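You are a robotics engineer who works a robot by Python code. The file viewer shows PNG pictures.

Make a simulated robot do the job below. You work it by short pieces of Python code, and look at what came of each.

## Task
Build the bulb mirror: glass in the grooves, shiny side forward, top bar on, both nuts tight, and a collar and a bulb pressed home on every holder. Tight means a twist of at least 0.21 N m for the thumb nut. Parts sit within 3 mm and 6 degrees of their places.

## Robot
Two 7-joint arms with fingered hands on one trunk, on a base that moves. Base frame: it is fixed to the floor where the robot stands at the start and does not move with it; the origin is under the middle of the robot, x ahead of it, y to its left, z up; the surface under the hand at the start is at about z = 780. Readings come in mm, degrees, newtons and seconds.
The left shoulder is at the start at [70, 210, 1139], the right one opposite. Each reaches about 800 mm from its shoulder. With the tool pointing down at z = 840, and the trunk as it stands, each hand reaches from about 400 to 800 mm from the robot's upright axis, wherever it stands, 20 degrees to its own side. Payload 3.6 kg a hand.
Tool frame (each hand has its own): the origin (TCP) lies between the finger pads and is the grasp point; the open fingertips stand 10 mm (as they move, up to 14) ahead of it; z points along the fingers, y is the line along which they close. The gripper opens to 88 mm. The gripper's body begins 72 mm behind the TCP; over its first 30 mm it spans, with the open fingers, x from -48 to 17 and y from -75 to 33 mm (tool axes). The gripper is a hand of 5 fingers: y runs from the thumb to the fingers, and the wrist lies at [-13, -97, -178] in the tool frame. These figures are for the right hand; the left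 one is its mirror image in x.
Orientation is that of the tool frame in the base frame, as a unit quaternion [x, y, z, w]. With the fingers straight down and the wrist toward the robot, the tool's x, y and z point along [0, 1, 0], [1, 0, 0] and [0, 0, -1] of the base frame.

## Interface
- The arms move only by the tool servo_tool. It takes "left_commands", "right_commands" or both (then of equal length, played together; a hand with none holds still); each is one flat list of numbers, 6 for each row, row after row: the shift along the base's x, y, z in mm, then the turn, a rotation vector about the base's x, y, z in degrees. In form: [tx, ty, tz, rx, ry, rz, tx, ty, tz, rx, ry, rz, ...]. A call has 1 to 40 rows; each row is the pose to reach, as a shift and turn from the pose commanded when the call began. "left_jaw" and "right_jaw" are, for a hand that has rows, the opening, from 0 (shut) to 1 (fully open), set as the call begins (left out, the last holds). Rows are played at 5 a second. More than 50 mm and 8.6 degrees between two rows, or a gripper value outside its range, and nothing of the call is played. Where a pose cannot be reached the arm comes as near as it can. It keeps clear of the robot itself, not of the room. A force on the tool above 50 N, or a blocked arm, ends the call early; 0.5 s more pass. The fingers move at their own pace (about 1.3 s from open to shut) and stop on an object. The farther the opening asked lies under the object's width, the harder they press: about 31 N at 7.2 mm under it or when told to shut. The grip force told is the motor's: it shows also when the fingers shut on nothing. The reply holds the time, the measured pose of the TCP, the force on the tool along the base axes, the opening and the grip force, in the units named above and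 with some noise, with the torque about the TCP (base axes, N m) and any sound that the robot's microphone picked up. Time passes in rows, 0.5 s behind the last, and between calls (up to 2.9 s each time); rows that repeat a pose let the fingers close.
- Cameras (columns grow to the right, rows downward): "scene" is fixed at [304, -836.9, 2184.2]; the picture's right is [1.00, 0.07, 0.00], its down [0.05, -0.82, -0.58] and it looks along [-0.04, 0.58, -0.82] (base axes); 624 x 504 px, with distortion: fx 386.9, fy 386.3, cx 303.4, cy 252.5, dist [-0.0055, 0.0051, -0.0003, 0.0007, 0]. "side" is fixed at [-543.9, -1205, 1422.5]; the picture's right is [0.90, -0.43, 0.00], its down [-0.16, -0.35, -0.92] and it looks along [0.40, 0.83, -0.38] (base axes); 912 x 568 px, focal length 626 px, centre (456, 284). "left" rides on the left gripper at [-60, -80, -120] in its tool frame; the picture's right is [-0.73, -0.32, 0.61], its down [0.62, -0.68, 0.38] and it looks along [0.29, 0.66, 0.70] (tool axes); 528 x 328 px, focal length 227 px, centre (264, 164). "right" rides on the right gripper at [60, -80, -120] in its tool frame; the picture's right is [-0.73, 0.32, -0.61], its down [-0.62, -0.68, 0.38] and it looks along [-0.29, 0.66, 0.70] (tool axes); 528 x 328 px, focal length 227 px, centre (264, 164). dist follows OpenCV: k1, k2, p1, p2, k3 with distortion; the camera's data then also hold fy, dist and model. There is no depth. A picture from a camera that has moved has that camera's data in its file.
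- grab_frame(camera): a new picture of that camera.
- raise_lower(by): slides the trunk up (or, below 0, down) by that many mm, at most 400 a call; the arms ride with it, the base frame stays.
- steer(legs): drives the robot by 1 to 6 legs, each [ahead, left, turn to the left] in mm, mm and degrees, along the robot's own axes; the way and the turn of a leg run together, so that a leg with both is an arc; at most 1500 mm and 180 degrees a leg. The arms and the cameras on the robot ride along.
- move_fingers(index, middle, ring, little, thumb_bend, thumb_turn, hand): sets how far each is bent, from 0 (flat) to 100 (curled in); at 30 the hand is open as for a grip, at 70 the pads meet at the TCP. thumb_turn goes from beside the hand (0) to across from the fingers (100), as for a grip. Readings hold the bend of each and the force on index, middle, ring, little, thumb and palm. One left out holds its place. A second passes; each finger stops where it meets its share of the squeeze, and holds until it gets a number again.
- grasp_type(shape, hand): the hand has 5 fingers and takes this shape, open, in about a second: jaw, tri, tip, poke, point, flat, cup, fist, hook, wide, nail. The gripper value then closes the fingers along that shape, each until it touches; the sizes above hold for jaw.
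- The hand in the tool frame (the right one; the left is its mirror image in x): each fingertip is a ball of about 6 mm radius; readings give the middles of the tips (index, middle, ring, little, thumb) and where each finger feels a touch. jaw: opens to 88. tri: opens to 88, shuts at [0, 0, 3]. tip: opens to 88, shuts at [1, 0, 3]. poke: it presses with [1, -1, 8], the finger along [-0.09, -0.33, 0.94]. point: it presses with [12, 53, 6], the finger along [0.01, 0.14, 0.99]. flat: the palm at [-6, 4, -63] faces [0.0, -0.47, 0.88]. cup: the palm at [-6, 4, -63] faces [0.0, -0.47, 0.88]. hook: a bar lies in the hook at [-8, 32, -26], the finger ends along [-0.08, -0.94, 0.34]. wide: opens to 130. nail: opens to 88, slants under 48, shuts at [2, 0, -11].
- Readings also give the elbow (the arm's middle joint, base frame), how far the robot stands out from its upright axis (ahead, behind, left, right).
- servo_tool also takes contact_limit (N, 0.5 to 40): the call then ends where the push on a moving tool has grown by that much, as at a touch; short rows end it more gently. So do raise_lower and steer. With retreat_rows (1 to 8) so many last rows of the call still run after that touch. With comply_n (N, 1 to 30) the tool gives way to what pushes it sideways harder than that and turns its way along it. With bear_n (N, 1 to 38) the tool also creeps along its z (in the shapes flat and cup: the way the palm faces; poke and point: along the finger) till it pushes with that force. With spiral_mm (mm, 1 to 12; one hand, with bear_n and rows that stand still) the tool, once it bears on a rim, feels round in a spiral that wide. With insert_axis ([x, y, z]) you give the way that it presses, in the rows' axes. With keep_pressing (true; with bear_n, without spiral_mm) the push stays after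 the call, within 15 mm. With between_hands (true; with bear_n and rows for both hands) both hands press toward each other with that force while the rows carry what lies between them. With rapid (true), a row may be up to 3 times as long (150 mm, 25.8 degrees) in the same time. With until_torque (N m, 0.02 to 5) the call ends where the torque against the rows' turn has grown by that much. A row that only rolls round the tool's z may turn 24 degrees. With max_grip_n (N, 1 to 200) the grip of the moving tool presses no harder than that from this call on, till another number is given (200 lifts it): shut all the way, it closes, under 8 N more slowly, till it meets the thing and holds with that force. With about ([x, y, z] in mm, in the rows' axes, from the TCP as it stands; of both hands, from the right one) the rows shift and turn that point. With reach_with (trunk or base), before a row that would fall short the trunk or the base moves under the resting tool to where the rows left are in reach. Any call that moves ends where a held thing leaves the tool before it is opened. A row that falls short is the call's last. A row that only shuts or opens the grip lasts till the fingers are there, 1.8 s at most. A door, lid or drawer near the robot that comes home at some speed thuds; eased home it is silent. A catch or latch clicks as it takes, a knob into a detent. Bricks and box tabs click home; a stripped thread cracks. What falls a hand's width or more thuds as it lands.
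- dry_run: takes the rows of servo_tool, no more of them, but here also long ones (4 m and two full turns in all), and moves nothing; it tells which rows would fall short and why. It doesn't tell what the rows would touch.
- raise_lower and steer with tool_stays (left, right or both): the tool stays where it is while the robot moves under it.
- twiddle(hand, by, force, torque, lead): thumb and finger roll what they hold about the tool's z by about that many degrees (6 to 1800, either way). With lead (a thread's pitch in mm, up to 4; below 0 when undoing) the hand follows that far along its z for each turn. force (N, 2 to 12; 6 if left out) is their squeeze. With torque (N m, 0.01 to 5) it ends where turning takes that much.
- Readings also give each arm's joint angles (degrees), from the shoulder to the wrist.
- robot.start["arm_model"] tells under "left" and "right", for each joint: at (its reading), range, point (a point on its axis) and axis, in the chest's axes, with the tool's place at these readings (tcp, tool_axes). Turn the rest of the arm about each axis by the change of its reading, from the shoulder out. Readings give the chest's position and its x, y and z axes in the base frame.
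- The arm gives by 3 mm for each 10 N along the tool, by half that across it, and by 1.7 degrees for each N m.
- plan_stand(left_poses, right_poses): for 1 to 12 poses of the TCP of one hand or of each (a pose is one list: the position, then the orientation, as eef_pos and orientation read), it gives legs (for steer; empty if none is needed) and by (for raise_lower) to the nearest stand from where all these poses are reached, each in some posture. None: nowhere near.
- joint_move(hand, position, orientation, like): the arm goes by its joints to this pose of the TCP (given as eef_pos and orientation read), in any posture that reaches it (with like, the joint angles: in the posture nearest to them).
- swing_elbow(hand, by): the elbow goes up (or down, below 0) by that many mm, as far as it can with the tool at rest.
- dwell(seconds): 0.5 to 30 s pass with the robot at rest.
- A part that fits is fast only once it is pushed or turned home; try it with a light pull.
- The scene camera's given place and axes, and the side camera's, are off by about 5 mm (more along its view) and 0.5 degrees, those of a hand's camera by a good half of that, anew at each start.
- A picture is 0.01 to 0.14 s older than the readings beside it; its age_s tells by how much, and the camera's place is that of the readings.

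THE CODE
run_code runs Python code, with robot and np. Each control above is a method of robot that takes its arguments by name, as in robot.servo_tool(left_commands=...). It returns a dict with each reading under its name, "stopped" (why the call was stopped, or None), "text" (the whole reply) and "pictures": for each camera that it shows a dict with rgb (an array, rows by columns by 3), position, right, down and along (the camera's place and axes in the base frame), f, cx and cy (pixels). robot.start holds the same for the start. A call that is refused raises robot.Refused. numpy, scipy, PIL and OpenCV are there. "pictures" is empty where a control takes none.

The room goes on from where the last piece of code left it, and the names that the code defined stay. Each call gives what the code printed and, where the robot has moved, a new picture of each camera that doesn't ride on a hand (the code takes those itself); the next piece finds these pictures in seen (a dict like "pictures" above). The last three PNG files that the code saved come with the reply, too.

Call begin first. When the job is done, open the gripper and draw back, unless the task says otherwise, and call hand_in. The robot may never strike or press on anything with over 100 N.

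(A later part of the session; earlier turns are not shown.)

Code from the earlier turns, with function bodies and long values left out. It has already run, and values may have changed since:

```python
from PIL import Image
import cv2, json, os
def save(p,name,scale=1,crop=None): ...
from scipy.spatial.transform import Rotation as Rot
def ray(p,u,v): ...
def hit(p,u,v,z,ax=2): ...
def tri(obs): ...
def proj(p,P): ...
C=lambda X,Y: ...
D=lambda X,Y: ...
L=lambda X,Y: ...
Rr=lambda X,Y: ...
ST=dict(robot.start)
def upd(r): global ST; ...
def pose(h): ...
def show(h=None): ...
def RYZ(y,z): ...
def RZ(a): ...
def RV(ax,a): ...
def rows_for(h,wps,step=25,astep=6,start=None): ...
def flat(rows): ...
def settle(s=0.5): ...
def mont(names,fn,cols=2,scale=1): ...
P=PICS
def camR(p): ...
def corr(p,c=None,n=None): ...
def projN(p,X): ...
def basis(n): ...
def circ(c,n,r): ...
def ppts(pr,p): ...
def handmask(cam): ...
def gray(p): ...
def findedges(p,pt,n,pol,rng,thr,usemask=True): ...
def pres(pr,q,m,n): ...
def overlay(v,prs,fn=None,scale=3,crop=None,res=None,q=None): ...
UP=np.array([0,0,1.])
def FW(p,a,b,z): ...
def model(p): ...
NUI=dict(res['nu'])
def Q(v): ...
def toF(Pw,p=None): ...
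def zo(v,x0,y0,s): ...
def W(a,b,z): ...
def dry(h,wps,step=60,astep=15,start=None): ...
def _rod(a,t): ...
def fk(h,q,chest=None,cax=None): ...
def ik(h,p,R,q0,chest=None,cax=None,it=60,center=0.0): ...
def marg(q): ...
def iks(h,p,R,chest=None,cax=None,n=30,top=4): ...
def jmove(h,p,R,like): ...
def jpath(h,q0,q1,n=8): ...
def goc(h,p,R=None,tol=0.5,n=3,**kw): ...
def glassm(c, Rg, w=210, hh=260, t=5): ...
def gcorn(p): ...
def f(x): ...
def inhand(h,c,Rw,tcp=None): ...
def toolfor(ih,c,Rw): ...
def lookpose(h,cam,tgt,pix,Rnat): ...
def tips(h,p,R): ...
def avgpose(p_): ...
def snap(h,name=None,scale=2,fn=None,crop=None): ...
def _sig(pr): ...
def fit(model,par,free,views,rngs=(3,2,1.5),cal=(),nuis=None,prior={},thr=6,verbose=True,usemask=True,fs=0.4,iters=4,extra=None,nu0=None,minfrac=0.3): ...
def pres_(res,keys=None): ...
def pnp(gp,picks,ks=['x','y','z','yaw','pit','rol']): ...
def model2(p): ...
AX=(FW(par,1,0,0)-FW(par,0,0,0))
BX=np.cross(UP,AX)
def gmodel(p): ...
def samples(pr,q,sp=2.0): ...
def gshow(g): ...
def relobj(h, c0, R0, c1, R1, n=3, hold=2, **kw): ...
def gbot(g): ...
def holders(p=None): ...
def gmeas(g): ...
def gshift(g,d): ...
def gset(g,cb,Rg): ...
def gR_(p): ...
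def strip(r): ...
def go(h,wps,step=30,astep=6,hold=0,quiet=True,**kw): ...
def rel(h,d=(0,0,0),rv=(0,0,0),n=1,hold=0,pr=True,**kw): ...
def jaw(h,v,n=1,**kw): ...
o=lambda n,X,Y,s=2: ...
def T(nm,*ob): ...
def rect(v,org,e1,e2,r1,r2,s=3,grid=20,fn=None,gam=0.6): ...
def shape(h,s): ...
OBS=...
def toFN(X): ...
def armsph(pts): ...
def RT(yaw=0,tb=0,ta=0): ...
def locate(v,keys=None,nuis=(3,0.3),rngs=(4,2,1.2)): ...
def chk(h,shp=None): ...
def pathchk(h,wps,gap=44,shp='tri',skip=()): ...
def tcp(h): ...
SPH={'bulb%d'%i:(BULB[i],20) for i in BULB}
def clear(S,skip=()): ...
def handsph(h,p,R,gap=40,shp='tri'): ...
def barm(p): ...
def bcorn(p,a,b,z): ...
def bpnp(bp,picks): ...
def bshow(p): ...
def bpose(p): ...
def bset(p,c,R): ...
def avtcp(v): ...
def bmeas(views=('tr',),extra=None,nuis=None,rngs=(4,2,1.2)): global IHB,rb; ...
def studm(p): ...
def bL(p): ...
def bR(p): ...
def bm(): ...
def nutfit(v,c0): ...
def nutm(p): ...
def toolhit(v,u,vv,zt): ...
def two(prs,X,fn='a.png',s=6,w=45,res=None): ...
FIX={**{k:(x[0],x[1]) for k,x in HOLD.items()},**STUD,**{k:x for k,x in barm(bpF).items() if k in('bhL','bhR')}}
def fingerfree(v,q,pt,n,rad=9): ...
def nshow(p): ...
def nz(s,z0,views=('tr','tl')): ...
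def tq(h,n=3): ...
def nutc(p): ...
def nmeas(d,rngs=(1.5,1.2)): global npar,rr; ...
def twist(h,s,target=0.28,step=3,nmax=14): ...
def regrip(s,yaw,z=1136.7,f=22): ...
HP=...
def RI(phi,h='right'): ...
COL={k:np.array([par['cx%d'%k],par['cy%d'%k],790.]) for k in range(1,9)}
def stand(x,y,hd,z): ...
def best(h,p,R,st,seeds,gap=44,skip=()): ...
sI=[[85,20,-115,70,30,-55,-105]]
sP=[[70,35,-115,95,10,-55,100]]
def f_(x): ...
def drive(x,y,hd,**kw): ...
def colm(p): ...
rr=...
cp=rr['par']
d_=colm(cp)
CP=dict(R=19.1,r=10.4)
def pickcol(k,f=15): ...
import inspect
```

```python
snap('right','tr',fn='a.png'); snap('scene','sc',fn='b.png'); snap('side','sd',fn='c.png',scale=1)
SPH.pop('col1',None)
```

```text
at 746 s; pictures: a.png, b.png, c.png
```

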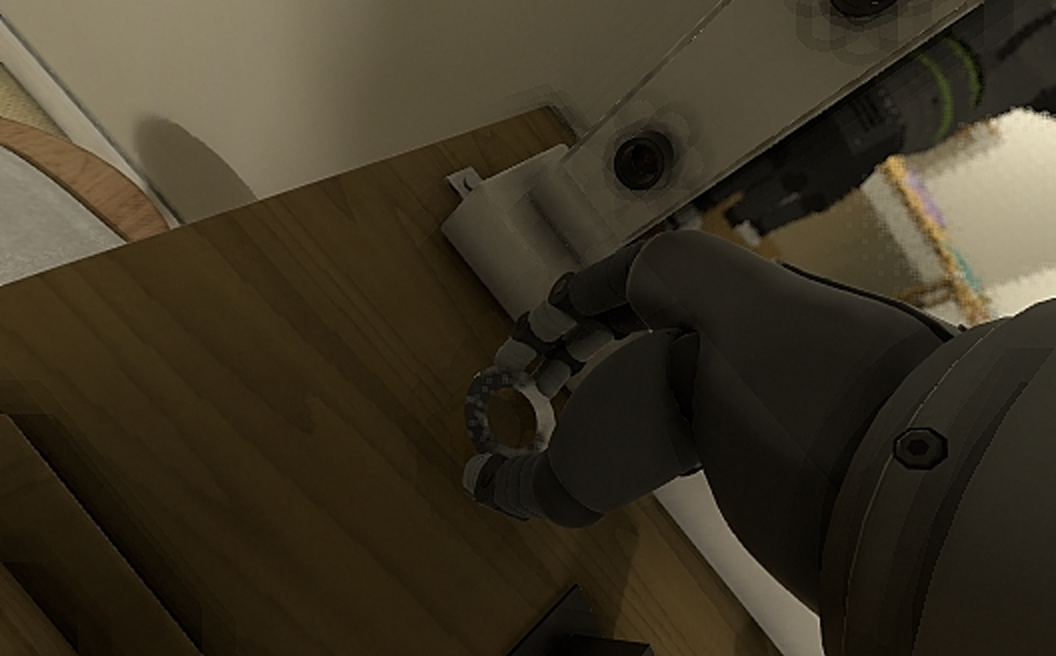

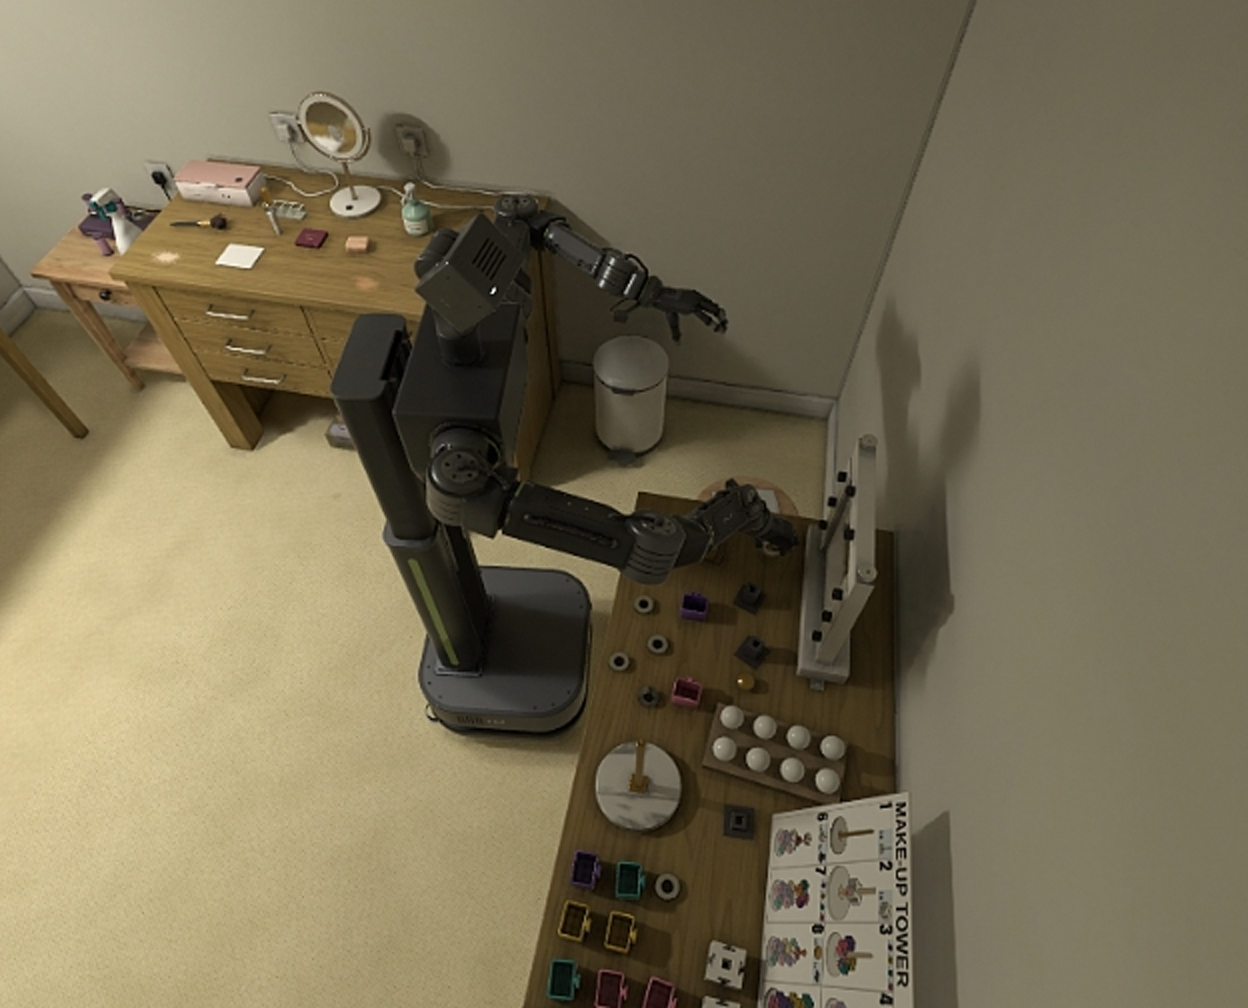

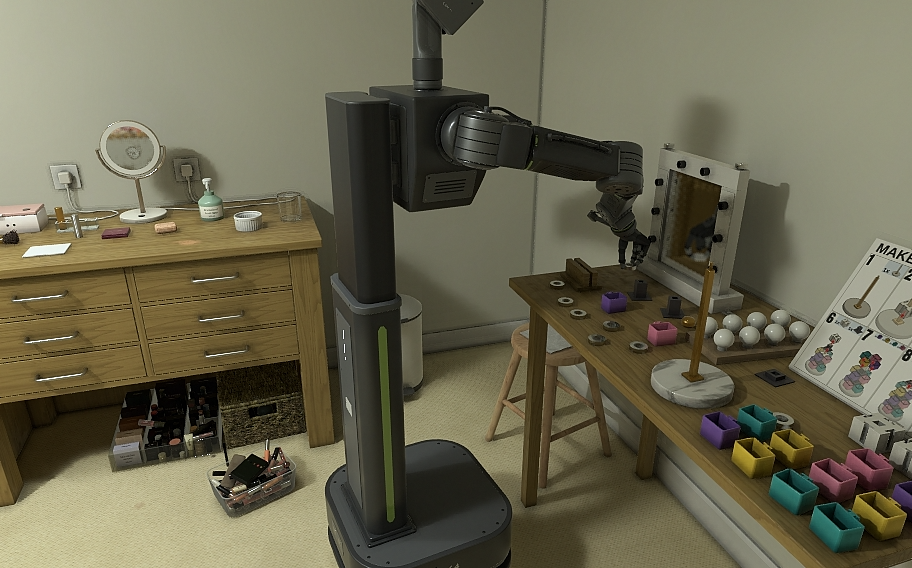

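```python
def turnwps(h,p1,R1,seed,n=8,bow=(0,0,0)):
    p0,R0=pose(h);q0=np.array(ST[h+'_joint angles']);q1,e,_=ik(h,np.array(p1),R1,seed,center=10)
    wps=[]
    for t in np.linspace(0,1,n+1)[1:]:
        pp,RR,_,_=fk(h,q0*(1-t)+q1*t)
        wps.append((p0*(1-t)+np.array(p1)*t+np.array(bow)*np.sin(np.pi*t),Rot.from_matrix(RR) if t<1 else R1))
    print('q1',np.round(q1),round(e,1));return wps
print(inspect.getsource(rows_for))
wps=[(W(-130,80,930),RT(15))]
pathchk('right',wps,gap=30)
go('right',wps,step=25,hold=1);chk('right')
wps=turnwps('right',W(-90,125,960),RI(185),sI)
pathchk('right',wps,gap=30);dry('right',wps,step=45,astep=8.4);
```

```text
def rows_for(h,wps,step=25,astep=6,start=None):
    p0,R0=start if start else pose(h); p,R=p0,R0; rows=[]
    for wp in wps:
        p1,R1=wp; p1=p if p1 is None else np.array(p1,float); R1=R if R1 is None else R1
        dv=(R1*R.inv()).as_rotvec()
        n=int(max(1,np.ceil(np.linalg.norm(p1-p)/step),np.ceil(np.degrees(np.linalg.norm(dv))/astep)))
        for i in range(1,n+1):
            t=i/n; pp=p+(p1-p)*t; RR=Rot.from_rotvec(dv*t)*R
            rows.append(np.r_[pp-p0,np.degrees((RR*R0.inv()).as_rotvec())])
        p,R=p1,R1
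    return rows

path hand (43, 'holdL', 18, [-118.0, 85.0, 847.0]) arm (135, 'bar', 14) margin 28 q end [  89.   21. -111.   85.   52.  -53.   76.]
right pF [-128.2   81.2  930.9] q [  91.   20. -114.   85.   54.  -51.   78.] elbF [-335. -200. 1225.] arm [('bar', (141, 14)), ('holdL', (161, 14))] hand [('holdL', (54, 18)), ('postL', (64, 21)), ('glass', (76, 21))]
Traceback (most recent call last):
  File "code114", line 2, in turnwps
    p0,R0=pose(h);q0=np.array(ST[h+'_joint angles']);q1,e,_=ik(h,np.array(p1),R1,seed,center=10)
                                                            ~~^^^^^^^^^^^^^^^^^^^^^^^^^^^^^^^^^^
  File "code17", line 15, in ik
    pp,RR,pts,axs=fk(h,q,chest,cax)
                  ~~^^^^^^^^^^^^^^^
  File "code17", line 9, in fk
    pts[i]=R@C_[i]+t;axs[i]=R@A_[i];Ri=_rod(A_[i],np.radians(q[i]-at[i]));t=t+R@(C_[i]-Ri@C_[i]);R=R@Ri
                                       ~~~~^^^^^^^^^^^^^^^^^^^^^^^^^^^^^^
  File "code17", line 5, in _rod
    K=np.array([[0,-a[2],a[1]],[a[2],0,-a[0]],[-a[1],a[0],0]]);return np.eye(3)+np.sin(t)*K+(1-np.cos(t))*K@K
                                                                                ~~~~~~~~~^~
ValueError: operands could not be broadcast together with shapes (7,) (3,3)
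at 748 s; pictures: scene, side
```

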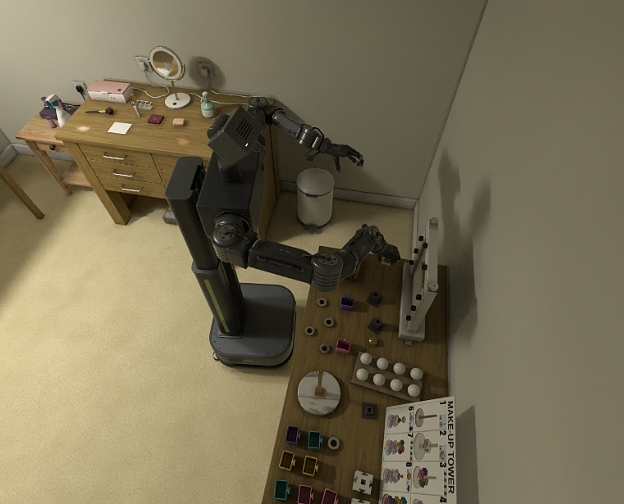

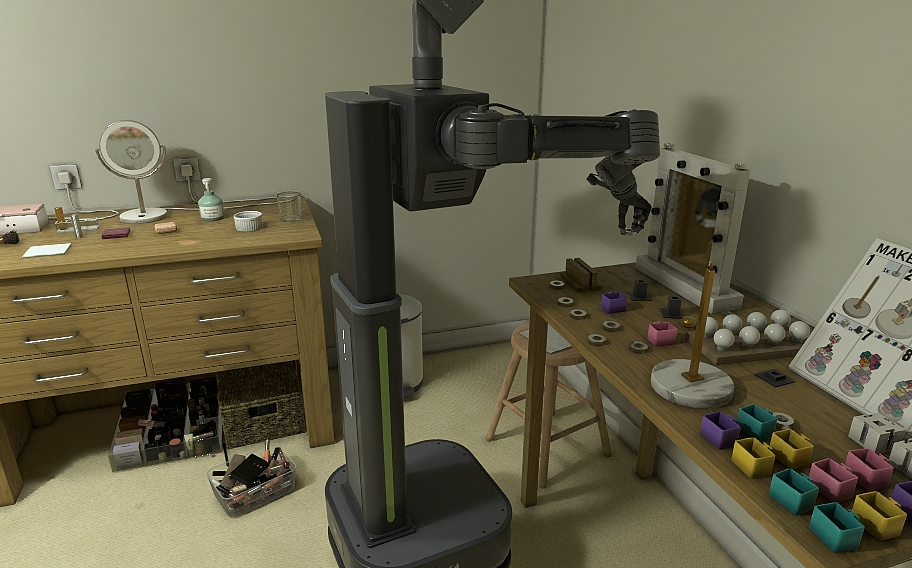

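```python
print(sI,sP)
QI=np.array([85,20,-115,70,30,-55,-105.]);QP=np.array([70,35,-115,95,10,-55,100.])
wps=turnwps('right',W(-90,125,960),RI(185),QI)
pathchk('right',wps,gap=30);dry('right',wps,step=45,astep=8.4);
```

```text
[[85, 20, -115, 70, 30, -55, -105]] [[70, 35, -115, 95, 10, -55, 100]]
q1 [  83.    7. -113.   78.   29.  -66.  -70.] 0.0
path hand (49, 'holdL', 21, [-123.0, 87.0, 935.0]) arm (138, 'bar', 14) margin 21 q end [  91.    2. -126.   78.   36.  -60.  -60.]
24 ['every row is in reach']
at 748 s; pictures: scene, side
```

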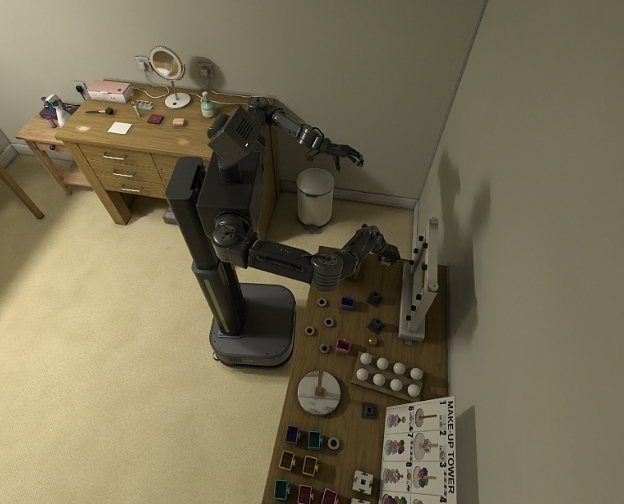

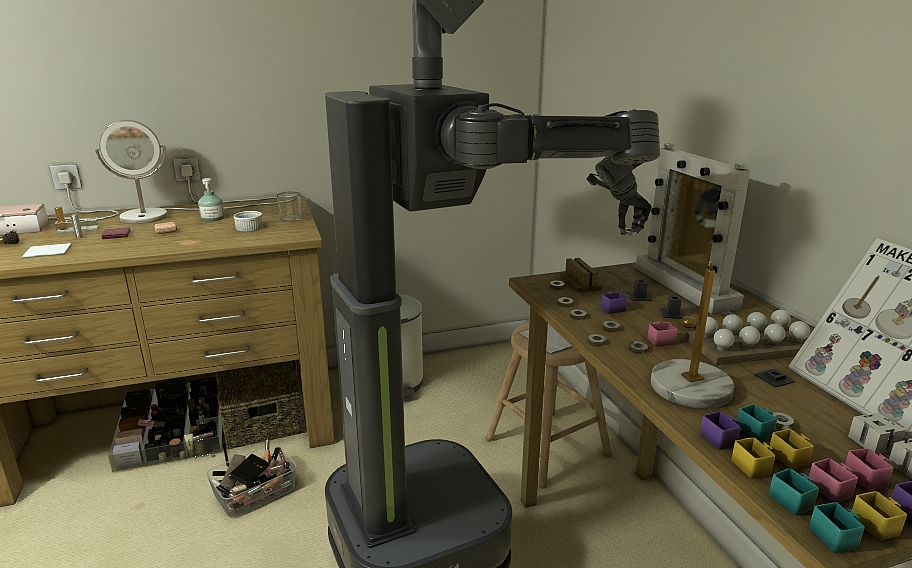

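```python
go('right',wps,step=30,astep=6,hold=1);chk('right');show('right')
go('right',(W(-55,125,960),RI(185)),step=10,hold=2);chk('right')
snap('right','tr',fn='a.png')
print(ST['right_touch'],ST['right_fingertips'])
```

```text
right pF [-90.4 123.3 960.3] q [  87.    5. -119.   79.   32.  -64.  -66.] elbF [-338. -119. 1202.] arm [('stand', (184, 14)), ('holdL', (191, 14))] hand [('holdL', (50, 20)), ('postL', (64, 20)), ('glass', (79, 20))]
right p [595.   62.2 960.3] y [0.008, 0.081, -0.997] z [0.992, -0.127, -0.002] F [0.9, -0.5, -0.3] T [0.01, 0.01, 0.0] gap 27.6 grip 15.2
   q [87.1, 4.8, -119.1, 78.7, 32.4, -63.8, -65.8] elbow [316.9, -145.1, 1204.4] ff [9.1, 8.9, 0.0, 0.0, 14.5, 0.1]
   stopped: None t 754.4 base [-63.6, 61.6, 0.1] chest [-57.3, 62.9, 1230.9]
right pF [-54.9 126.5 959.4] q [  86.    3. -118.   68.   35.  -58.  -71.] elbF [-340. -107. 1194.] arm [('holdL', (156, 14)), ('bar', (157, 14))] hand [('holdL', (15, 23)), ('postL', (29, 23)), ('glass', (45, 20))]
[[6.2, 16.3, 3.7], [-6.0, 15.5, 3.7], None, None, [1.0, -20.5, 3.6]] [[7.6, 19.1, 3.3], [-6.6, 19.4, 3.2], [-20.9, -4.5, -55.2], [-30.8, -5.4, -59.0], [1.2, -24.3, 3.4]]
at 756 s; pictures: scene, side, a.png
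```

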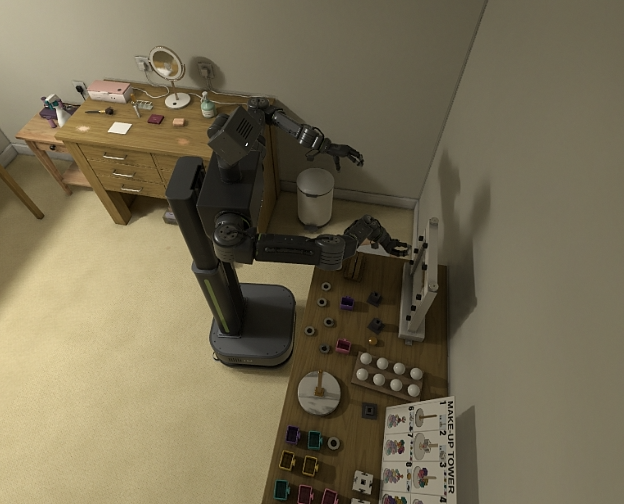

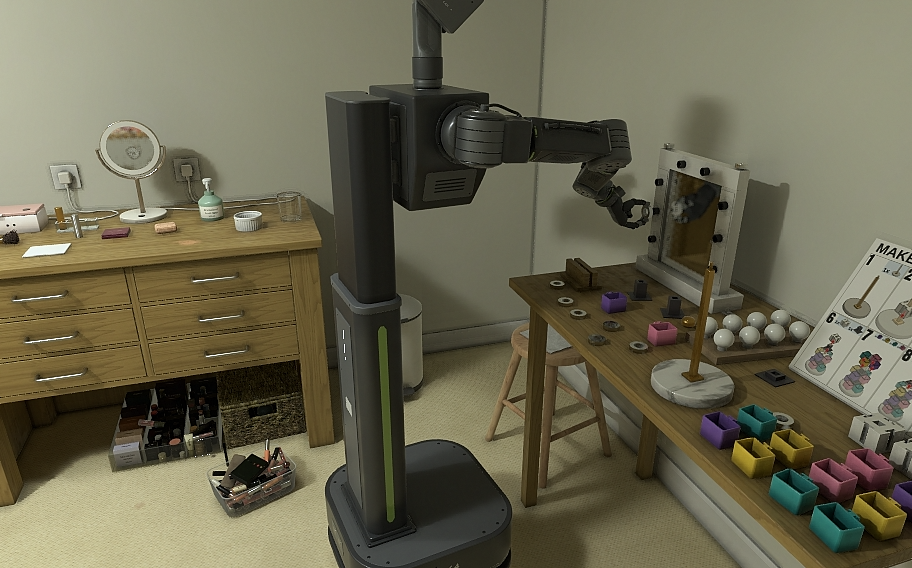

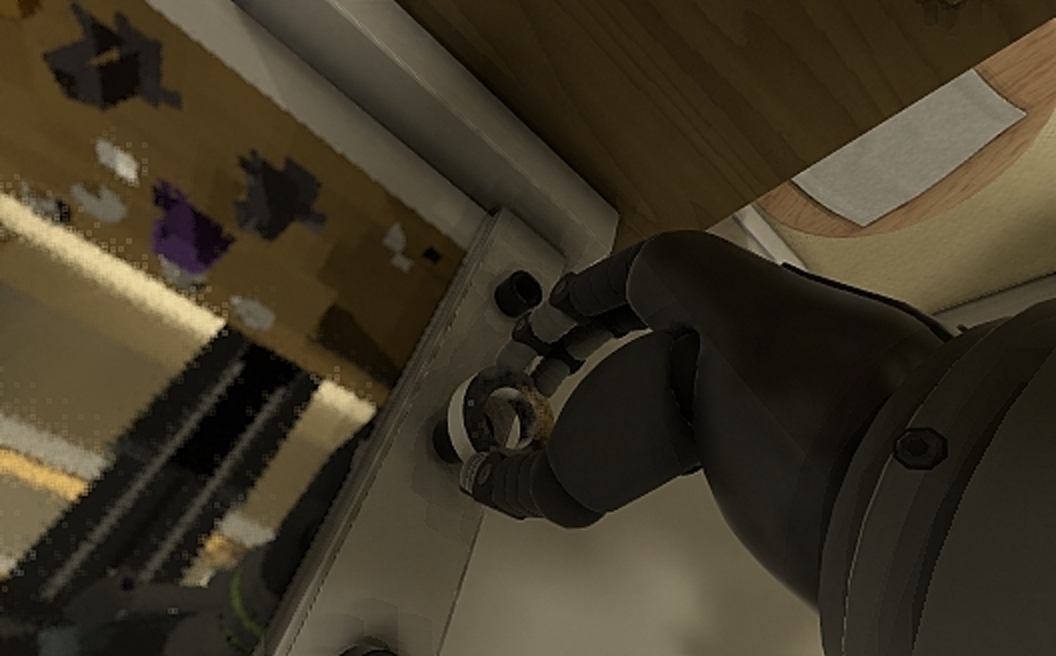

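```python
def colh(v):
    tp,tR=avtcp(v)
    def m(p):
        Rr=tR*Rot.from_euler('xy',[p['rx'],p['ry']],degrees=True);n=Rr.apply([0,0,1]);c=tp+tR.apply([p['x'],p['y'],p['z']])
        return {'o':(('circ',c-5*n,n,19.1),0),'i':(('circ',c-5*n,n,10.4),0),'ob':(('cyl',c-5*n,c+5*n,19.1),0),'ib':(('circ',c+5*n,n,10.4),0)}
    return m
m=colh('tr');p0=dict(x=0,y=-2,z=6,rx=0,ry=0)
a=overlay('tr',{**m(p0),**FIX},None,8,(205,125,305,245))
b=overlay('tr',{},None,8,(205,125,305,245))
Image.fromarray(np.hstack([a,b])).save('a.png')
```

```text
at 756 s; pictures: a.png
```

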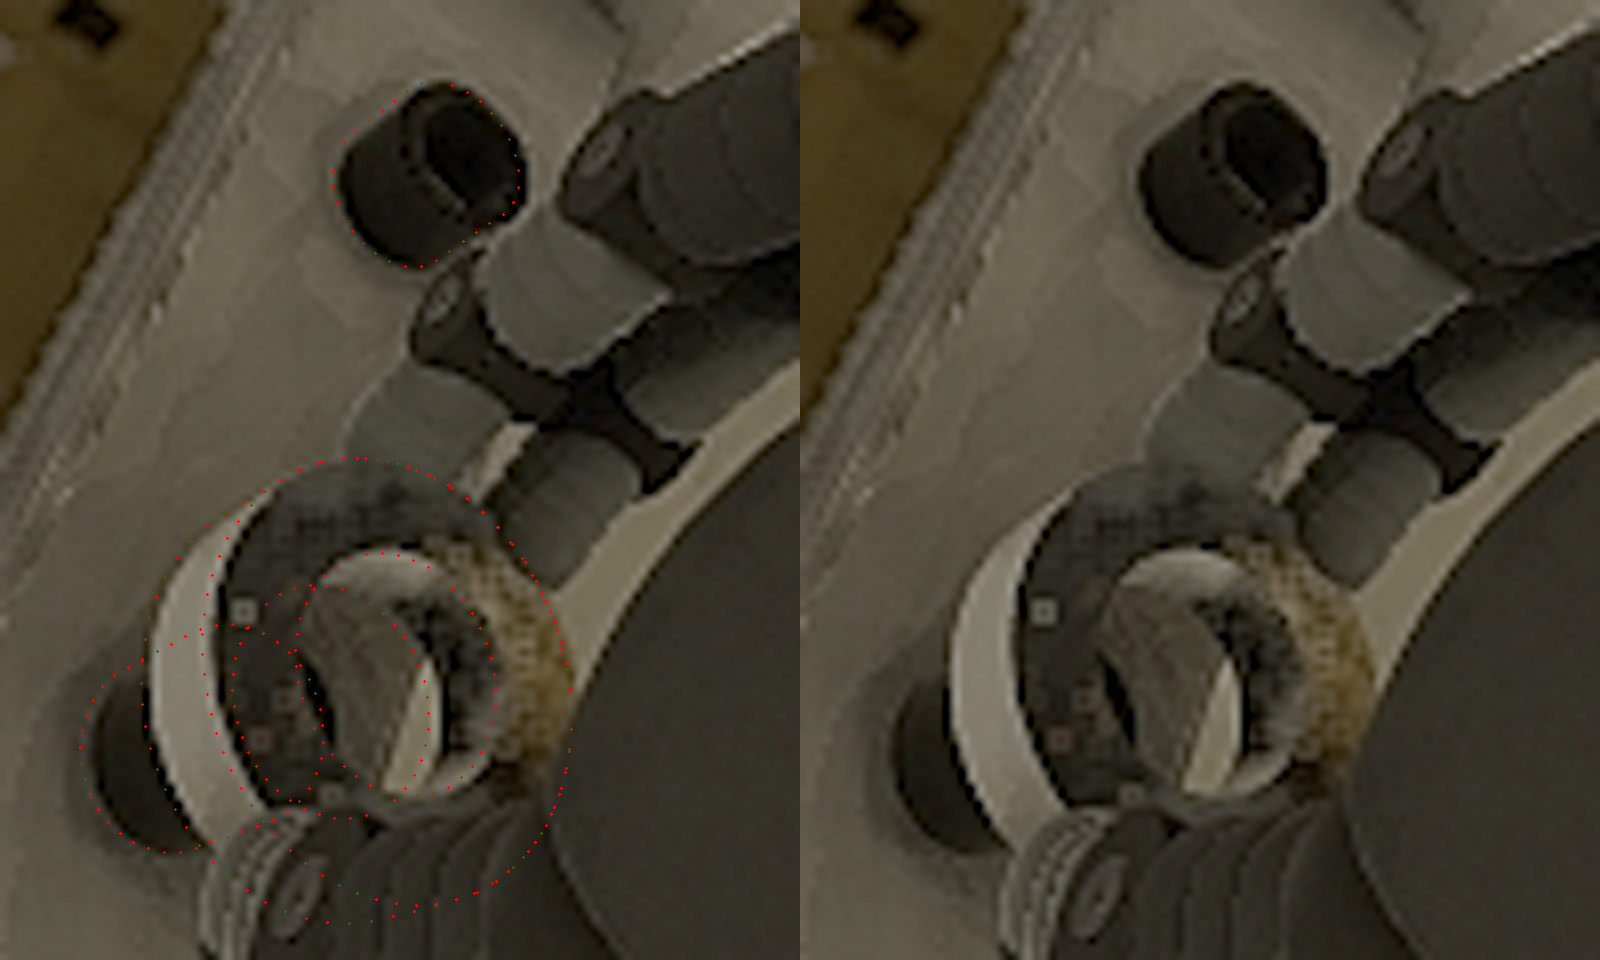

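```python
def polymask(polys,dil=1):
    M=np.zeros((328,528),np.uint8)
    for p_ in polys: cv2.fillPoly(M,[np.round(np.array(p_)).astype(np.int32)],1)
    return cv2.dilate(M,np.ones((2*dil+1,2*dil+1),np.uint8))
z8=lambda L:[(205+x/8,125+y/8) for x,y in L]
THUMB=z8([(200,960),(200,880),(230,825),(290,805),(380,815),(440,810),(540,790),(570,700),(640,570),(720,480),(800,420)])+[(330,165),(315,150),(315,125),(330,114),(355,116),(390,133),(470,165),(528,148),(528,328),(410,328),(410,290),(375,272),(347,236),(300,262),(250,260)]
FING=z8([(340,450),(380,380),(410,340),(430,270),(480,250),(560,190),(620,90),(700,80),(800,20)])+[(330,118),(335,165)]+z8([(800,420),(570,620),(480,500)])
MK_H=polymask([THUMB]);MK_F=polymask([THUMB,FING])
HA={k:(-30.5 if k[0] in 'LR' else -29.3) for k in HP}
def holdm(skip=()):
    def m(p):
        d=AX*p['da']+BX*p['db']+UP*p['dz']
        return {k:(('cyl',W(HA[k]+13.6,*HP[k])+d,W(HA[k],*HP[k])+d,9.5),-1) for k in HP if k not in skip}
    return m
def silmask(v,prs,base,dil=2):
    M=base.copy();q=Q(v)
    for pr in prs:
        uv=projN(q,ppts(pr,q));cv2.fillConvexPoly(M,cv2.convexHull(np.round(uv).astype(np.int32)),1)
    return cv2.dilate(M,np.ones((2*dil-1,2*dil-1),np.uint8))
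def touchc(h='right'):
    t=[x for x in ST[h+'_touch'] if x is not None]
    if len(t)!=3: return None
    t=np.array(t);A=np.c_[2*t[:,:2],np.ones(3)];s=np.linalg.solve(A,(t[:,:2]**2).sum(1));return s[0],s[1],np.sqrt(s[2]+s[0]**2+s[1]**2)
def colfit(v='tr',z0=6,pic=None):
    tc=touchc();m=colh(v);P[v]['mask']=MK_H
    p0=dict(x=0,y=-1.8,z=z0,rx=0,ry=0)
    r1=fit(m,p0,list(p0),[v],rngs=(2.5,1.5,1),prior=dict(x=(0,1.5),y=(-1.8,1),z=(z0,0.7),rx=(0,3),ry=(0,3)),thr=5,verbose=False,minfrac=0.15)
    P[v]['mask']=silmask(v,[m(r1['par'])['ob'][0]],MK_F)
    r2=fit(holdm(),dict(da=0,db=0,dz=0),['da','db','dz'],[v],rngs=(3,2,1.2),prior=dict(da=(0,0.8),db=(0,1.2),dz=(0,1.2)),thr=5,verbose=False,minfrac=0.2)
    print('touch',None if tc is None else np.round(tc,1));pres_(r1);pres_(r2);print([(o[1],len(o[2])) for o in r2['obs']])
    if pic:
        a=overlay(v,m(r1['par']),None,6,(195,125,305,245),res=r1);b=overlay(v,holdm()(r2['par']),None,6,(195,125,305,245),res=r2)
        Image.fromarray(np.hstack([a,b])).save(pic)
    tp,tR=avtcp(v);p=r1['par'];Rr=tR*Rot.from_euler('xy',[p['rx'],p['ry']],degrees=True);n=Rr.apply([0,0,1]);c=tp+tR.apply([p['x'],p['y'],p['z']])+5*n
    cF=toF(c)-np.array([r2['par'][k] for k in('da','db','dz')]);print('collar back centre F',np.round(cF,2),'normal',np.round([n@AX,n@BX,n[2]],3))
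    return cF,n
colfit(pic='a.png')
snap('right','tr');colfit()
```

```text
touch [ 1.3 -1.8 18.7]
{'x': (-0.75, 0.22), 'y': (-1.59, 0.34), 'z': (5.86, 0.5), 'rx': (0.16, 0.73), 'ry': (-0.86, 0.73)}
{'da': (-0.38, 0.49), 'db': (0.79, 0.23), 'dz': (0.0, 0.35)}
[('L2', 16), ('L1', 27)]
collar back centre F [-44.9 126.4 960.6] normal [ 1.  0. -0.]
touch [ 1.3 -1.8 18.7]
{'x': (-0.75, 0.22), 'y': (-1.62, 0.34), 'z': (5.83, 0.49), 'rx': (0.16, 0.73), 'ry': (-0.85, 0.72)}
{'da': (-0.38, 0.49), 'db': (0.8, 0.23), 'dz': (0.0, 0.34)}
[('L2', 17), ('L1', 27)]
collar back centre F [-44.9 126.4 960.7] normal [ 1.  0. -0.]
at 756 s; pictures: a.png
```

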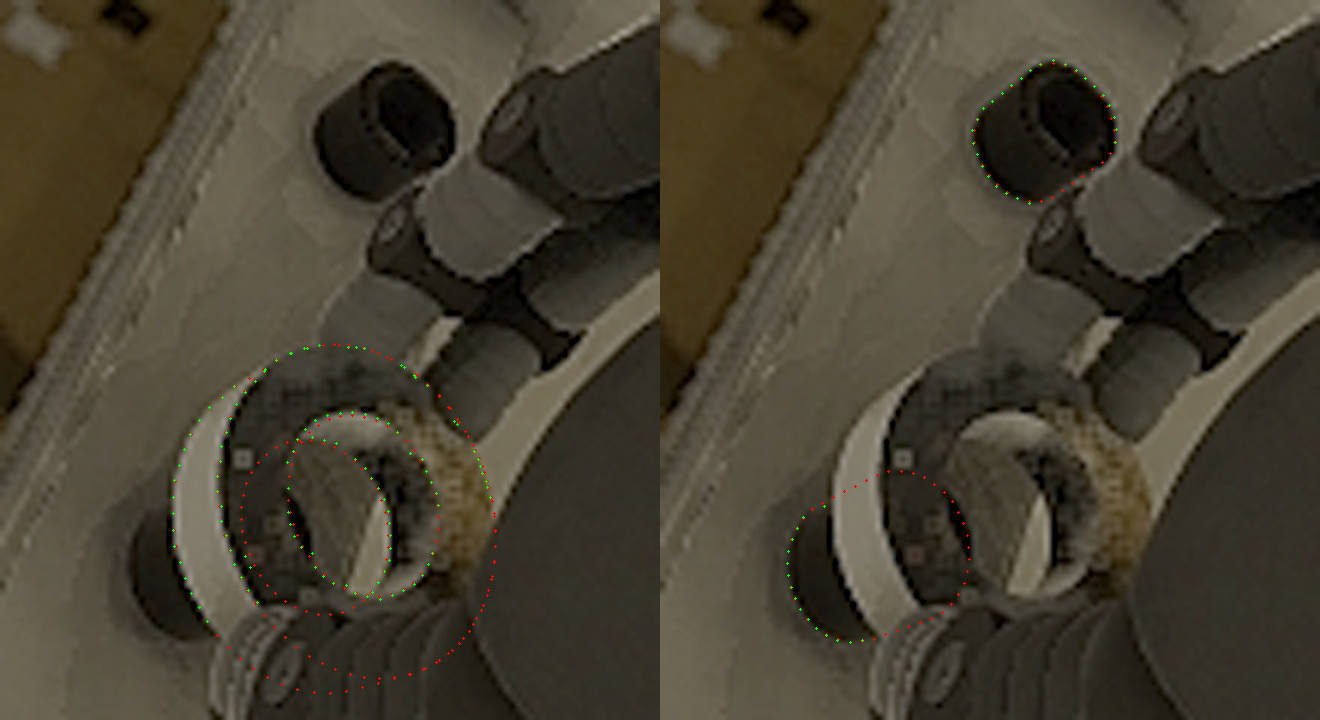

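```python
def relF(h,d,**kw): return rel(h,AX*d[0]+BX*d[1]+UP*d[2],**kw)
def FF(h='right',key='_contact_force'):
    F=np.array(ST[h+key]);return np.round([F@AX,F@BX,F[2]],1)
cF,n=colfit()
relF('right',np.array([-33.5,*HP['L2']])-cF,n=3,hold=2)
snap('right','tr');cF,n=colfit(pic='a.png')
```

```text
touch [ 1.3 -1.8 18.7]
{'x': (-0.75, 0.22), 'y': (-1.62, 0.34), 'z': (5.83, 0.49), 'rx': (0.16, 0.73), 'ry': (-0.85, 0.72)}
{'da': (-0.38, 0.49), 'db': (0.8, 0.23), 'dz': (0.0, 0.34)}
[('L2', 17), ('L1', 27)]
collar back centre F [-44.9 126.4 960.7] normal [ 1.  0. -0.]
pF [-43.8 124.6 958.5] F [0.49, 0.0, -0.36] T [0.0, -0.03, -0.01] gap 26.8 ff [7.7, 8.8, 0.1, 0.0, 14.6, 0.0] |  []
touch [-1.4 -1.1 18.6]
{'x': (-0.97, 0.24), 'y': (-1.65, 0.36), 'z': (6.0, 0.52), 'rx': (-0.21, 0.79), 'ry': (-0.28, 0.76)}
{'da': (-0.24, 0.63), 'db': (1.37, 0.36), 'dz': (0.3, 0.72)}
[('L1', 22)]
collar back centre F [-33.1 124.4 960.3] normal [ 1.  0. -0.]
at 757 s; pictures: scene, side, a.png
```

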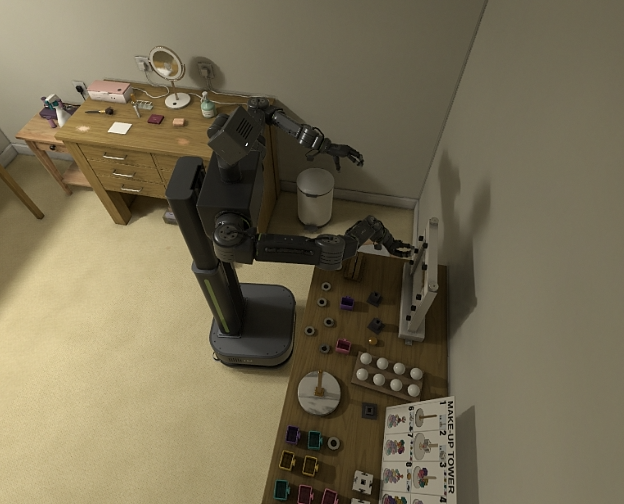

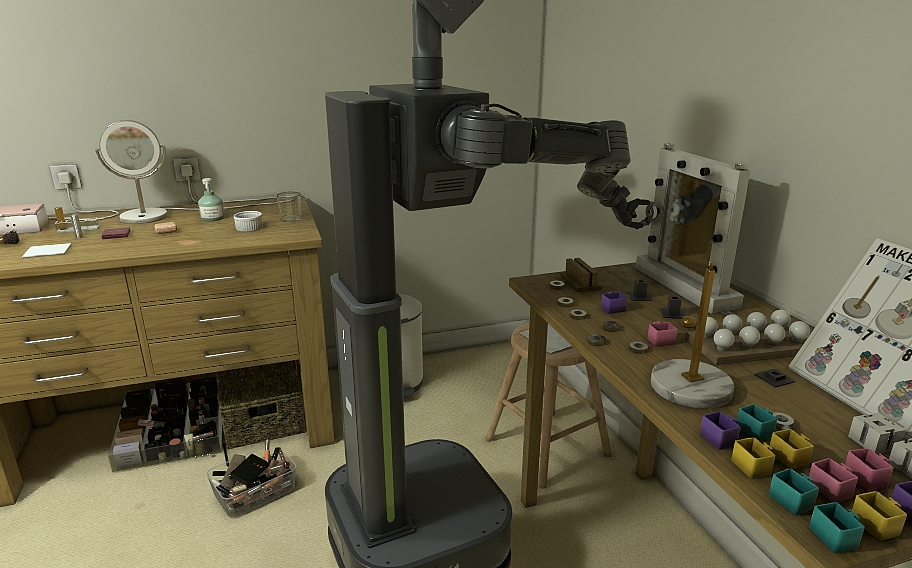

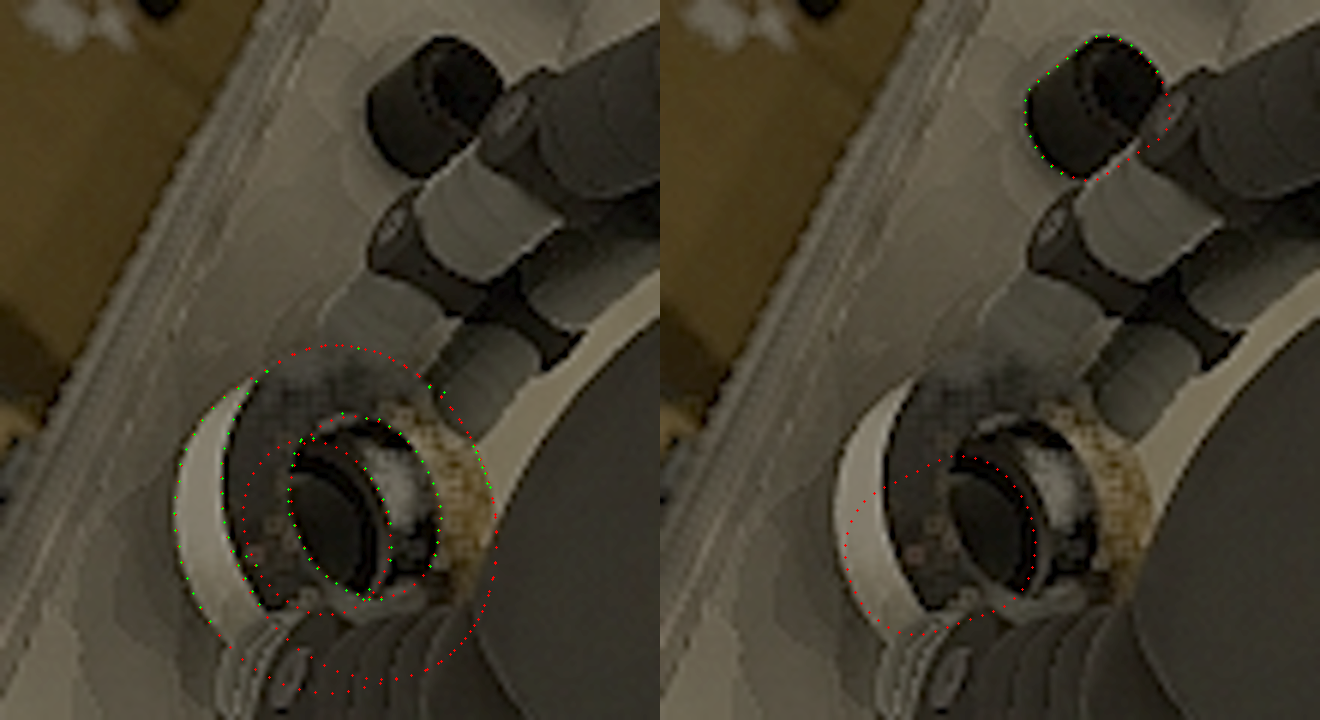

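```python
relF('right',(0,0.3,0),hold=1)
a0=toF(tcp('right'))[0];print('a0',a0)
r=relF('right',(20,0,0),n=20,contact_limit=3)
print(r['stopped']);print('tcp',toF(tcp('right')),FF());print([l for l in r['text'].split('\n') if 'sound' in l or 'heard' in l])
snap('right','tr',fn='a.png',scale=6,crop=(195,125,305,245))
```

```text
pF [-43.5 124.7 958.7] F [0.7, -0.2, 0.6] T [0.03, 0.03, -0.01] gap 26.8 ff [7.6, 8.8, 0.1, 0.0, 14.7, 0.0] |  []
a0 -44.0314811263644
pF [-28.4 124.2 959.6] F [-1.3, 0.2, 0.0] T [0.02, -0.01, -0.01] gap 26.8 ff [9.0, 8.8, 0.1, 0.0, 15.4, 0.0] | stopped in row 20 (right hand): the force on the tool changed by as mu []
stopped in row 20 (right hand): the force on the tool changed by as much as was asked; the commanded pose now lies on the row's line, as far along as the tool got
tcp [-28.  124.8 959.2] [-1.3  0.   0. ]
[]
at 762 s; pictures: scene, side, a.png
```

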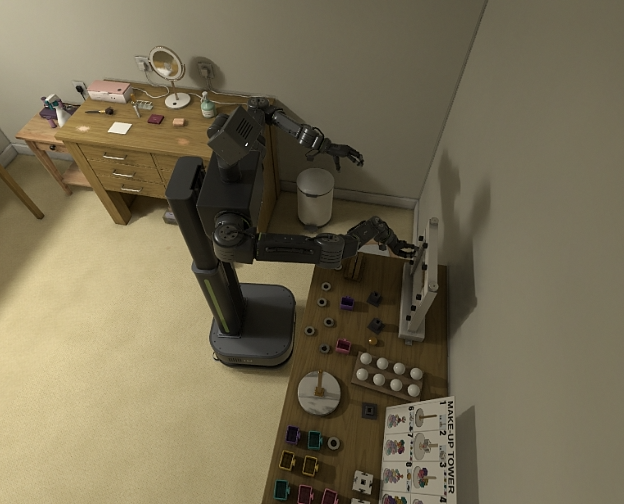

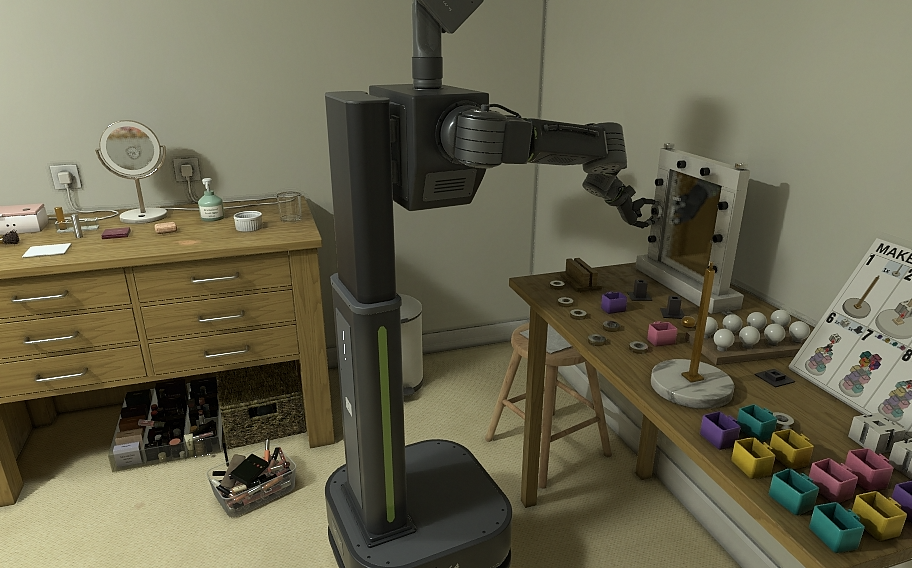

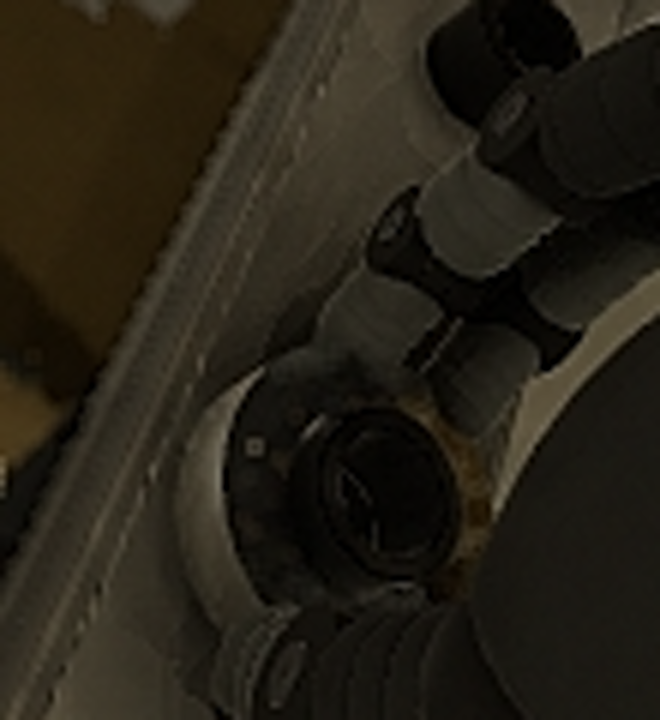

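```python
def snd(r): return [l for l in r['text'].split('\n') if l.split(':')[0] not in robot.start and not l.startswith(('right_touch','right_mean','left_mean','right joints','left joints'))]
for i in range(5):
    r=relF('right',(1,0,0),hold=2,pr=False);print(np.round(toF(tcp('right')),1),FF(key='_mean force'),ST['right_fingertips'][0],ST['right_fingertips'][4],snd(r))
    if FF(key='_mean force')[0]<-11: break
snap('right','tr');colfit(pic='a.png');
```

```text
[-27.7 124.6 959.3] [-2.7  0.3 -0.5] [8.8, 19.2, 4.1] [0.9, -22.8, 2.0] []
[-27.4 124.6 959.3] [-5.   0.1 -0.9] [8.8, 19.2, 4.1] [0.9, -22.8, 2.0] []
[-27.  125.  959.1] [-6.9 -0.4 -0.6] [7.4, 18.7, 3.0] [0.9, -22.8, 2.0] []
[-27.  125.  959.1] [-7.8 -1.1 -0.8] [7.4, 18.7, 3.0] [-1.1, -22.8, 2.7] []
[-26.8 125.  959.1] [-10.4  -1.2  -0.7] [7.4, 18.7, 3.0] [-1.1, -22.8, 2.7] []
touch [-1.3 -1.2 18.8]
{'x': (-0.32, 0.27), 'y': (-2.3, 0.4), 'z': (6.12, 0.57), 'rx': (-0.65, 1.05), 'ry': (-0.27, 1.09)}
{'da': (-0.39, 0.59), 'db': (1.13, 0.35), 'dz': (0.12, 0.78)}
[('L1', 24)]
collar back centre F [-15.3 124.  961.2] normal [ 1.  0. -0.]
at 766 s; pictures: scene, side, a.png
```

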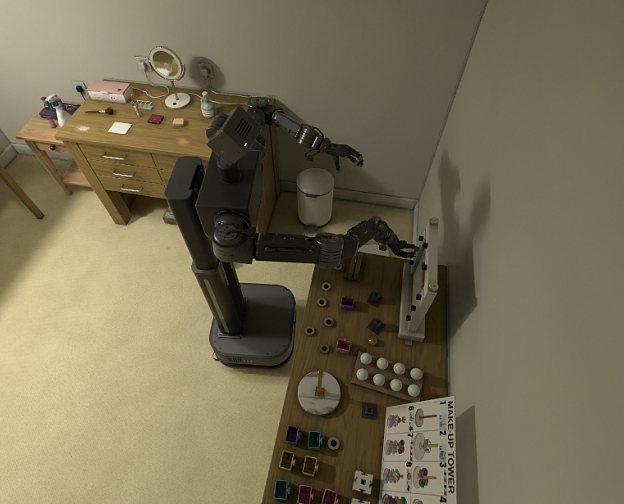

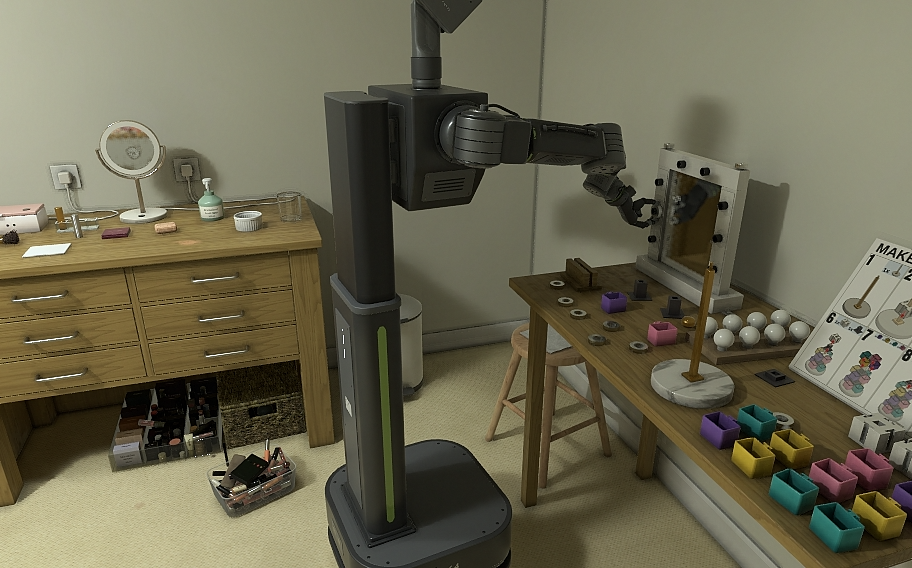

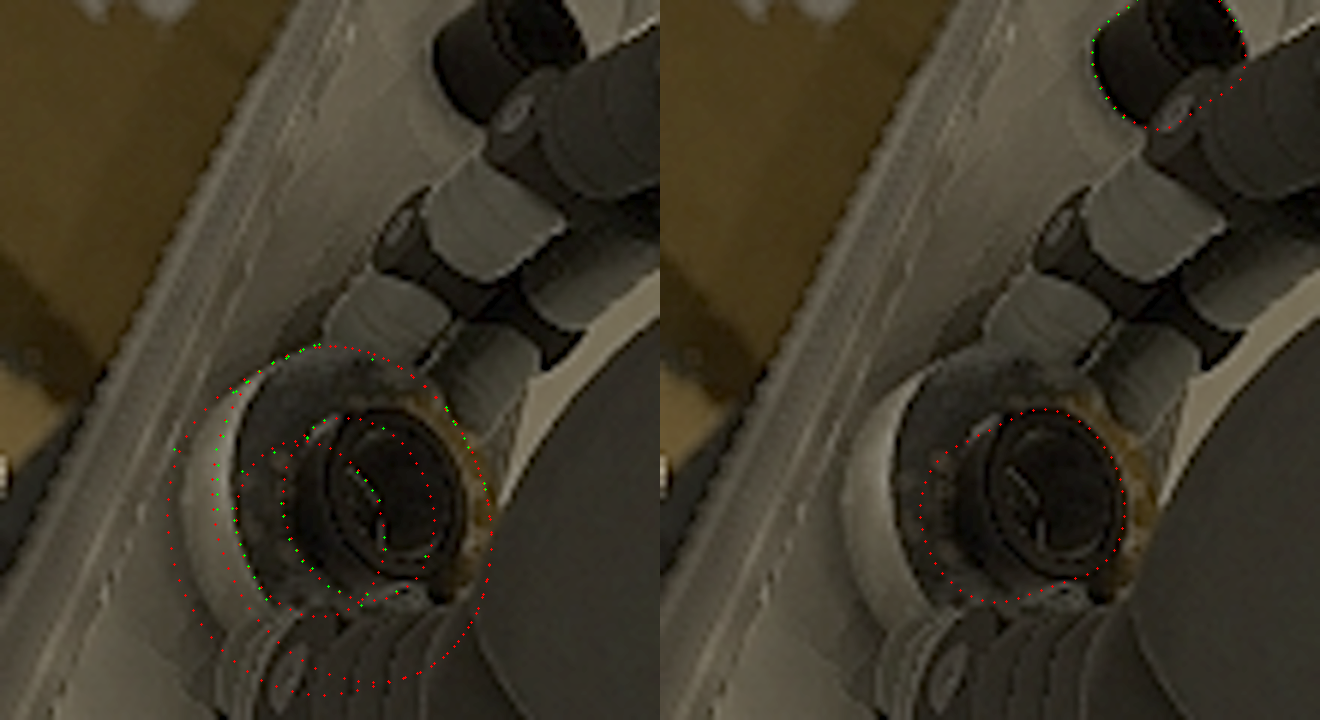

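```python
for i in range(8):
    r=relF('right',(-1,0,0),hold=2,pr=False);print(np.round(toF(tcp('right')),1),FF(key='_mean force'),snd(r))
    if FF(key='_mean force')[0]>3: break
snap('right','tr');colfit(pic='a.png');
```

```text
[-27.  125.  959.1] [-8.9 -1.6 -0.4] []
[-27.2 124.9 959.2] [-7.1 -0.6  0. ] []
[-27.2 125.2 959.2] [-6.  -1.5 -0.5] []
[-27.4 124.8 959.2] [-4.3 -0.8  0. ] []
[-28.3 124.6 959.1] [-2.3  0.  -0.6] []
[-28.9 124.1 957.9] [-0.3 -0.3  0.1] []
[-29.8 124.9 958.2] [-0.3 -0.4  0.2] []
[-31.1 124.6 959. ] [ 0.2  1.  -0.1] []
touch [-1.3 -0.9 18.9]
{'x': (-0.33, 0.24), 'y': (-1.43, 0.37), 'z': (5.72, 0.53), 'rx': (0.47, 0.91), 'ry': (-0.22, 1.01)}
{'da': (-0.35, 0.61), 'db': (0.47, 0.35), 'dz': (-0.05, 0.74)}
[('L1', 25)]
collar back centre F [-20.  124.4 960.5] normal [1. 0. 0.]
at 772 s; pictures: scene, side, a.png
```

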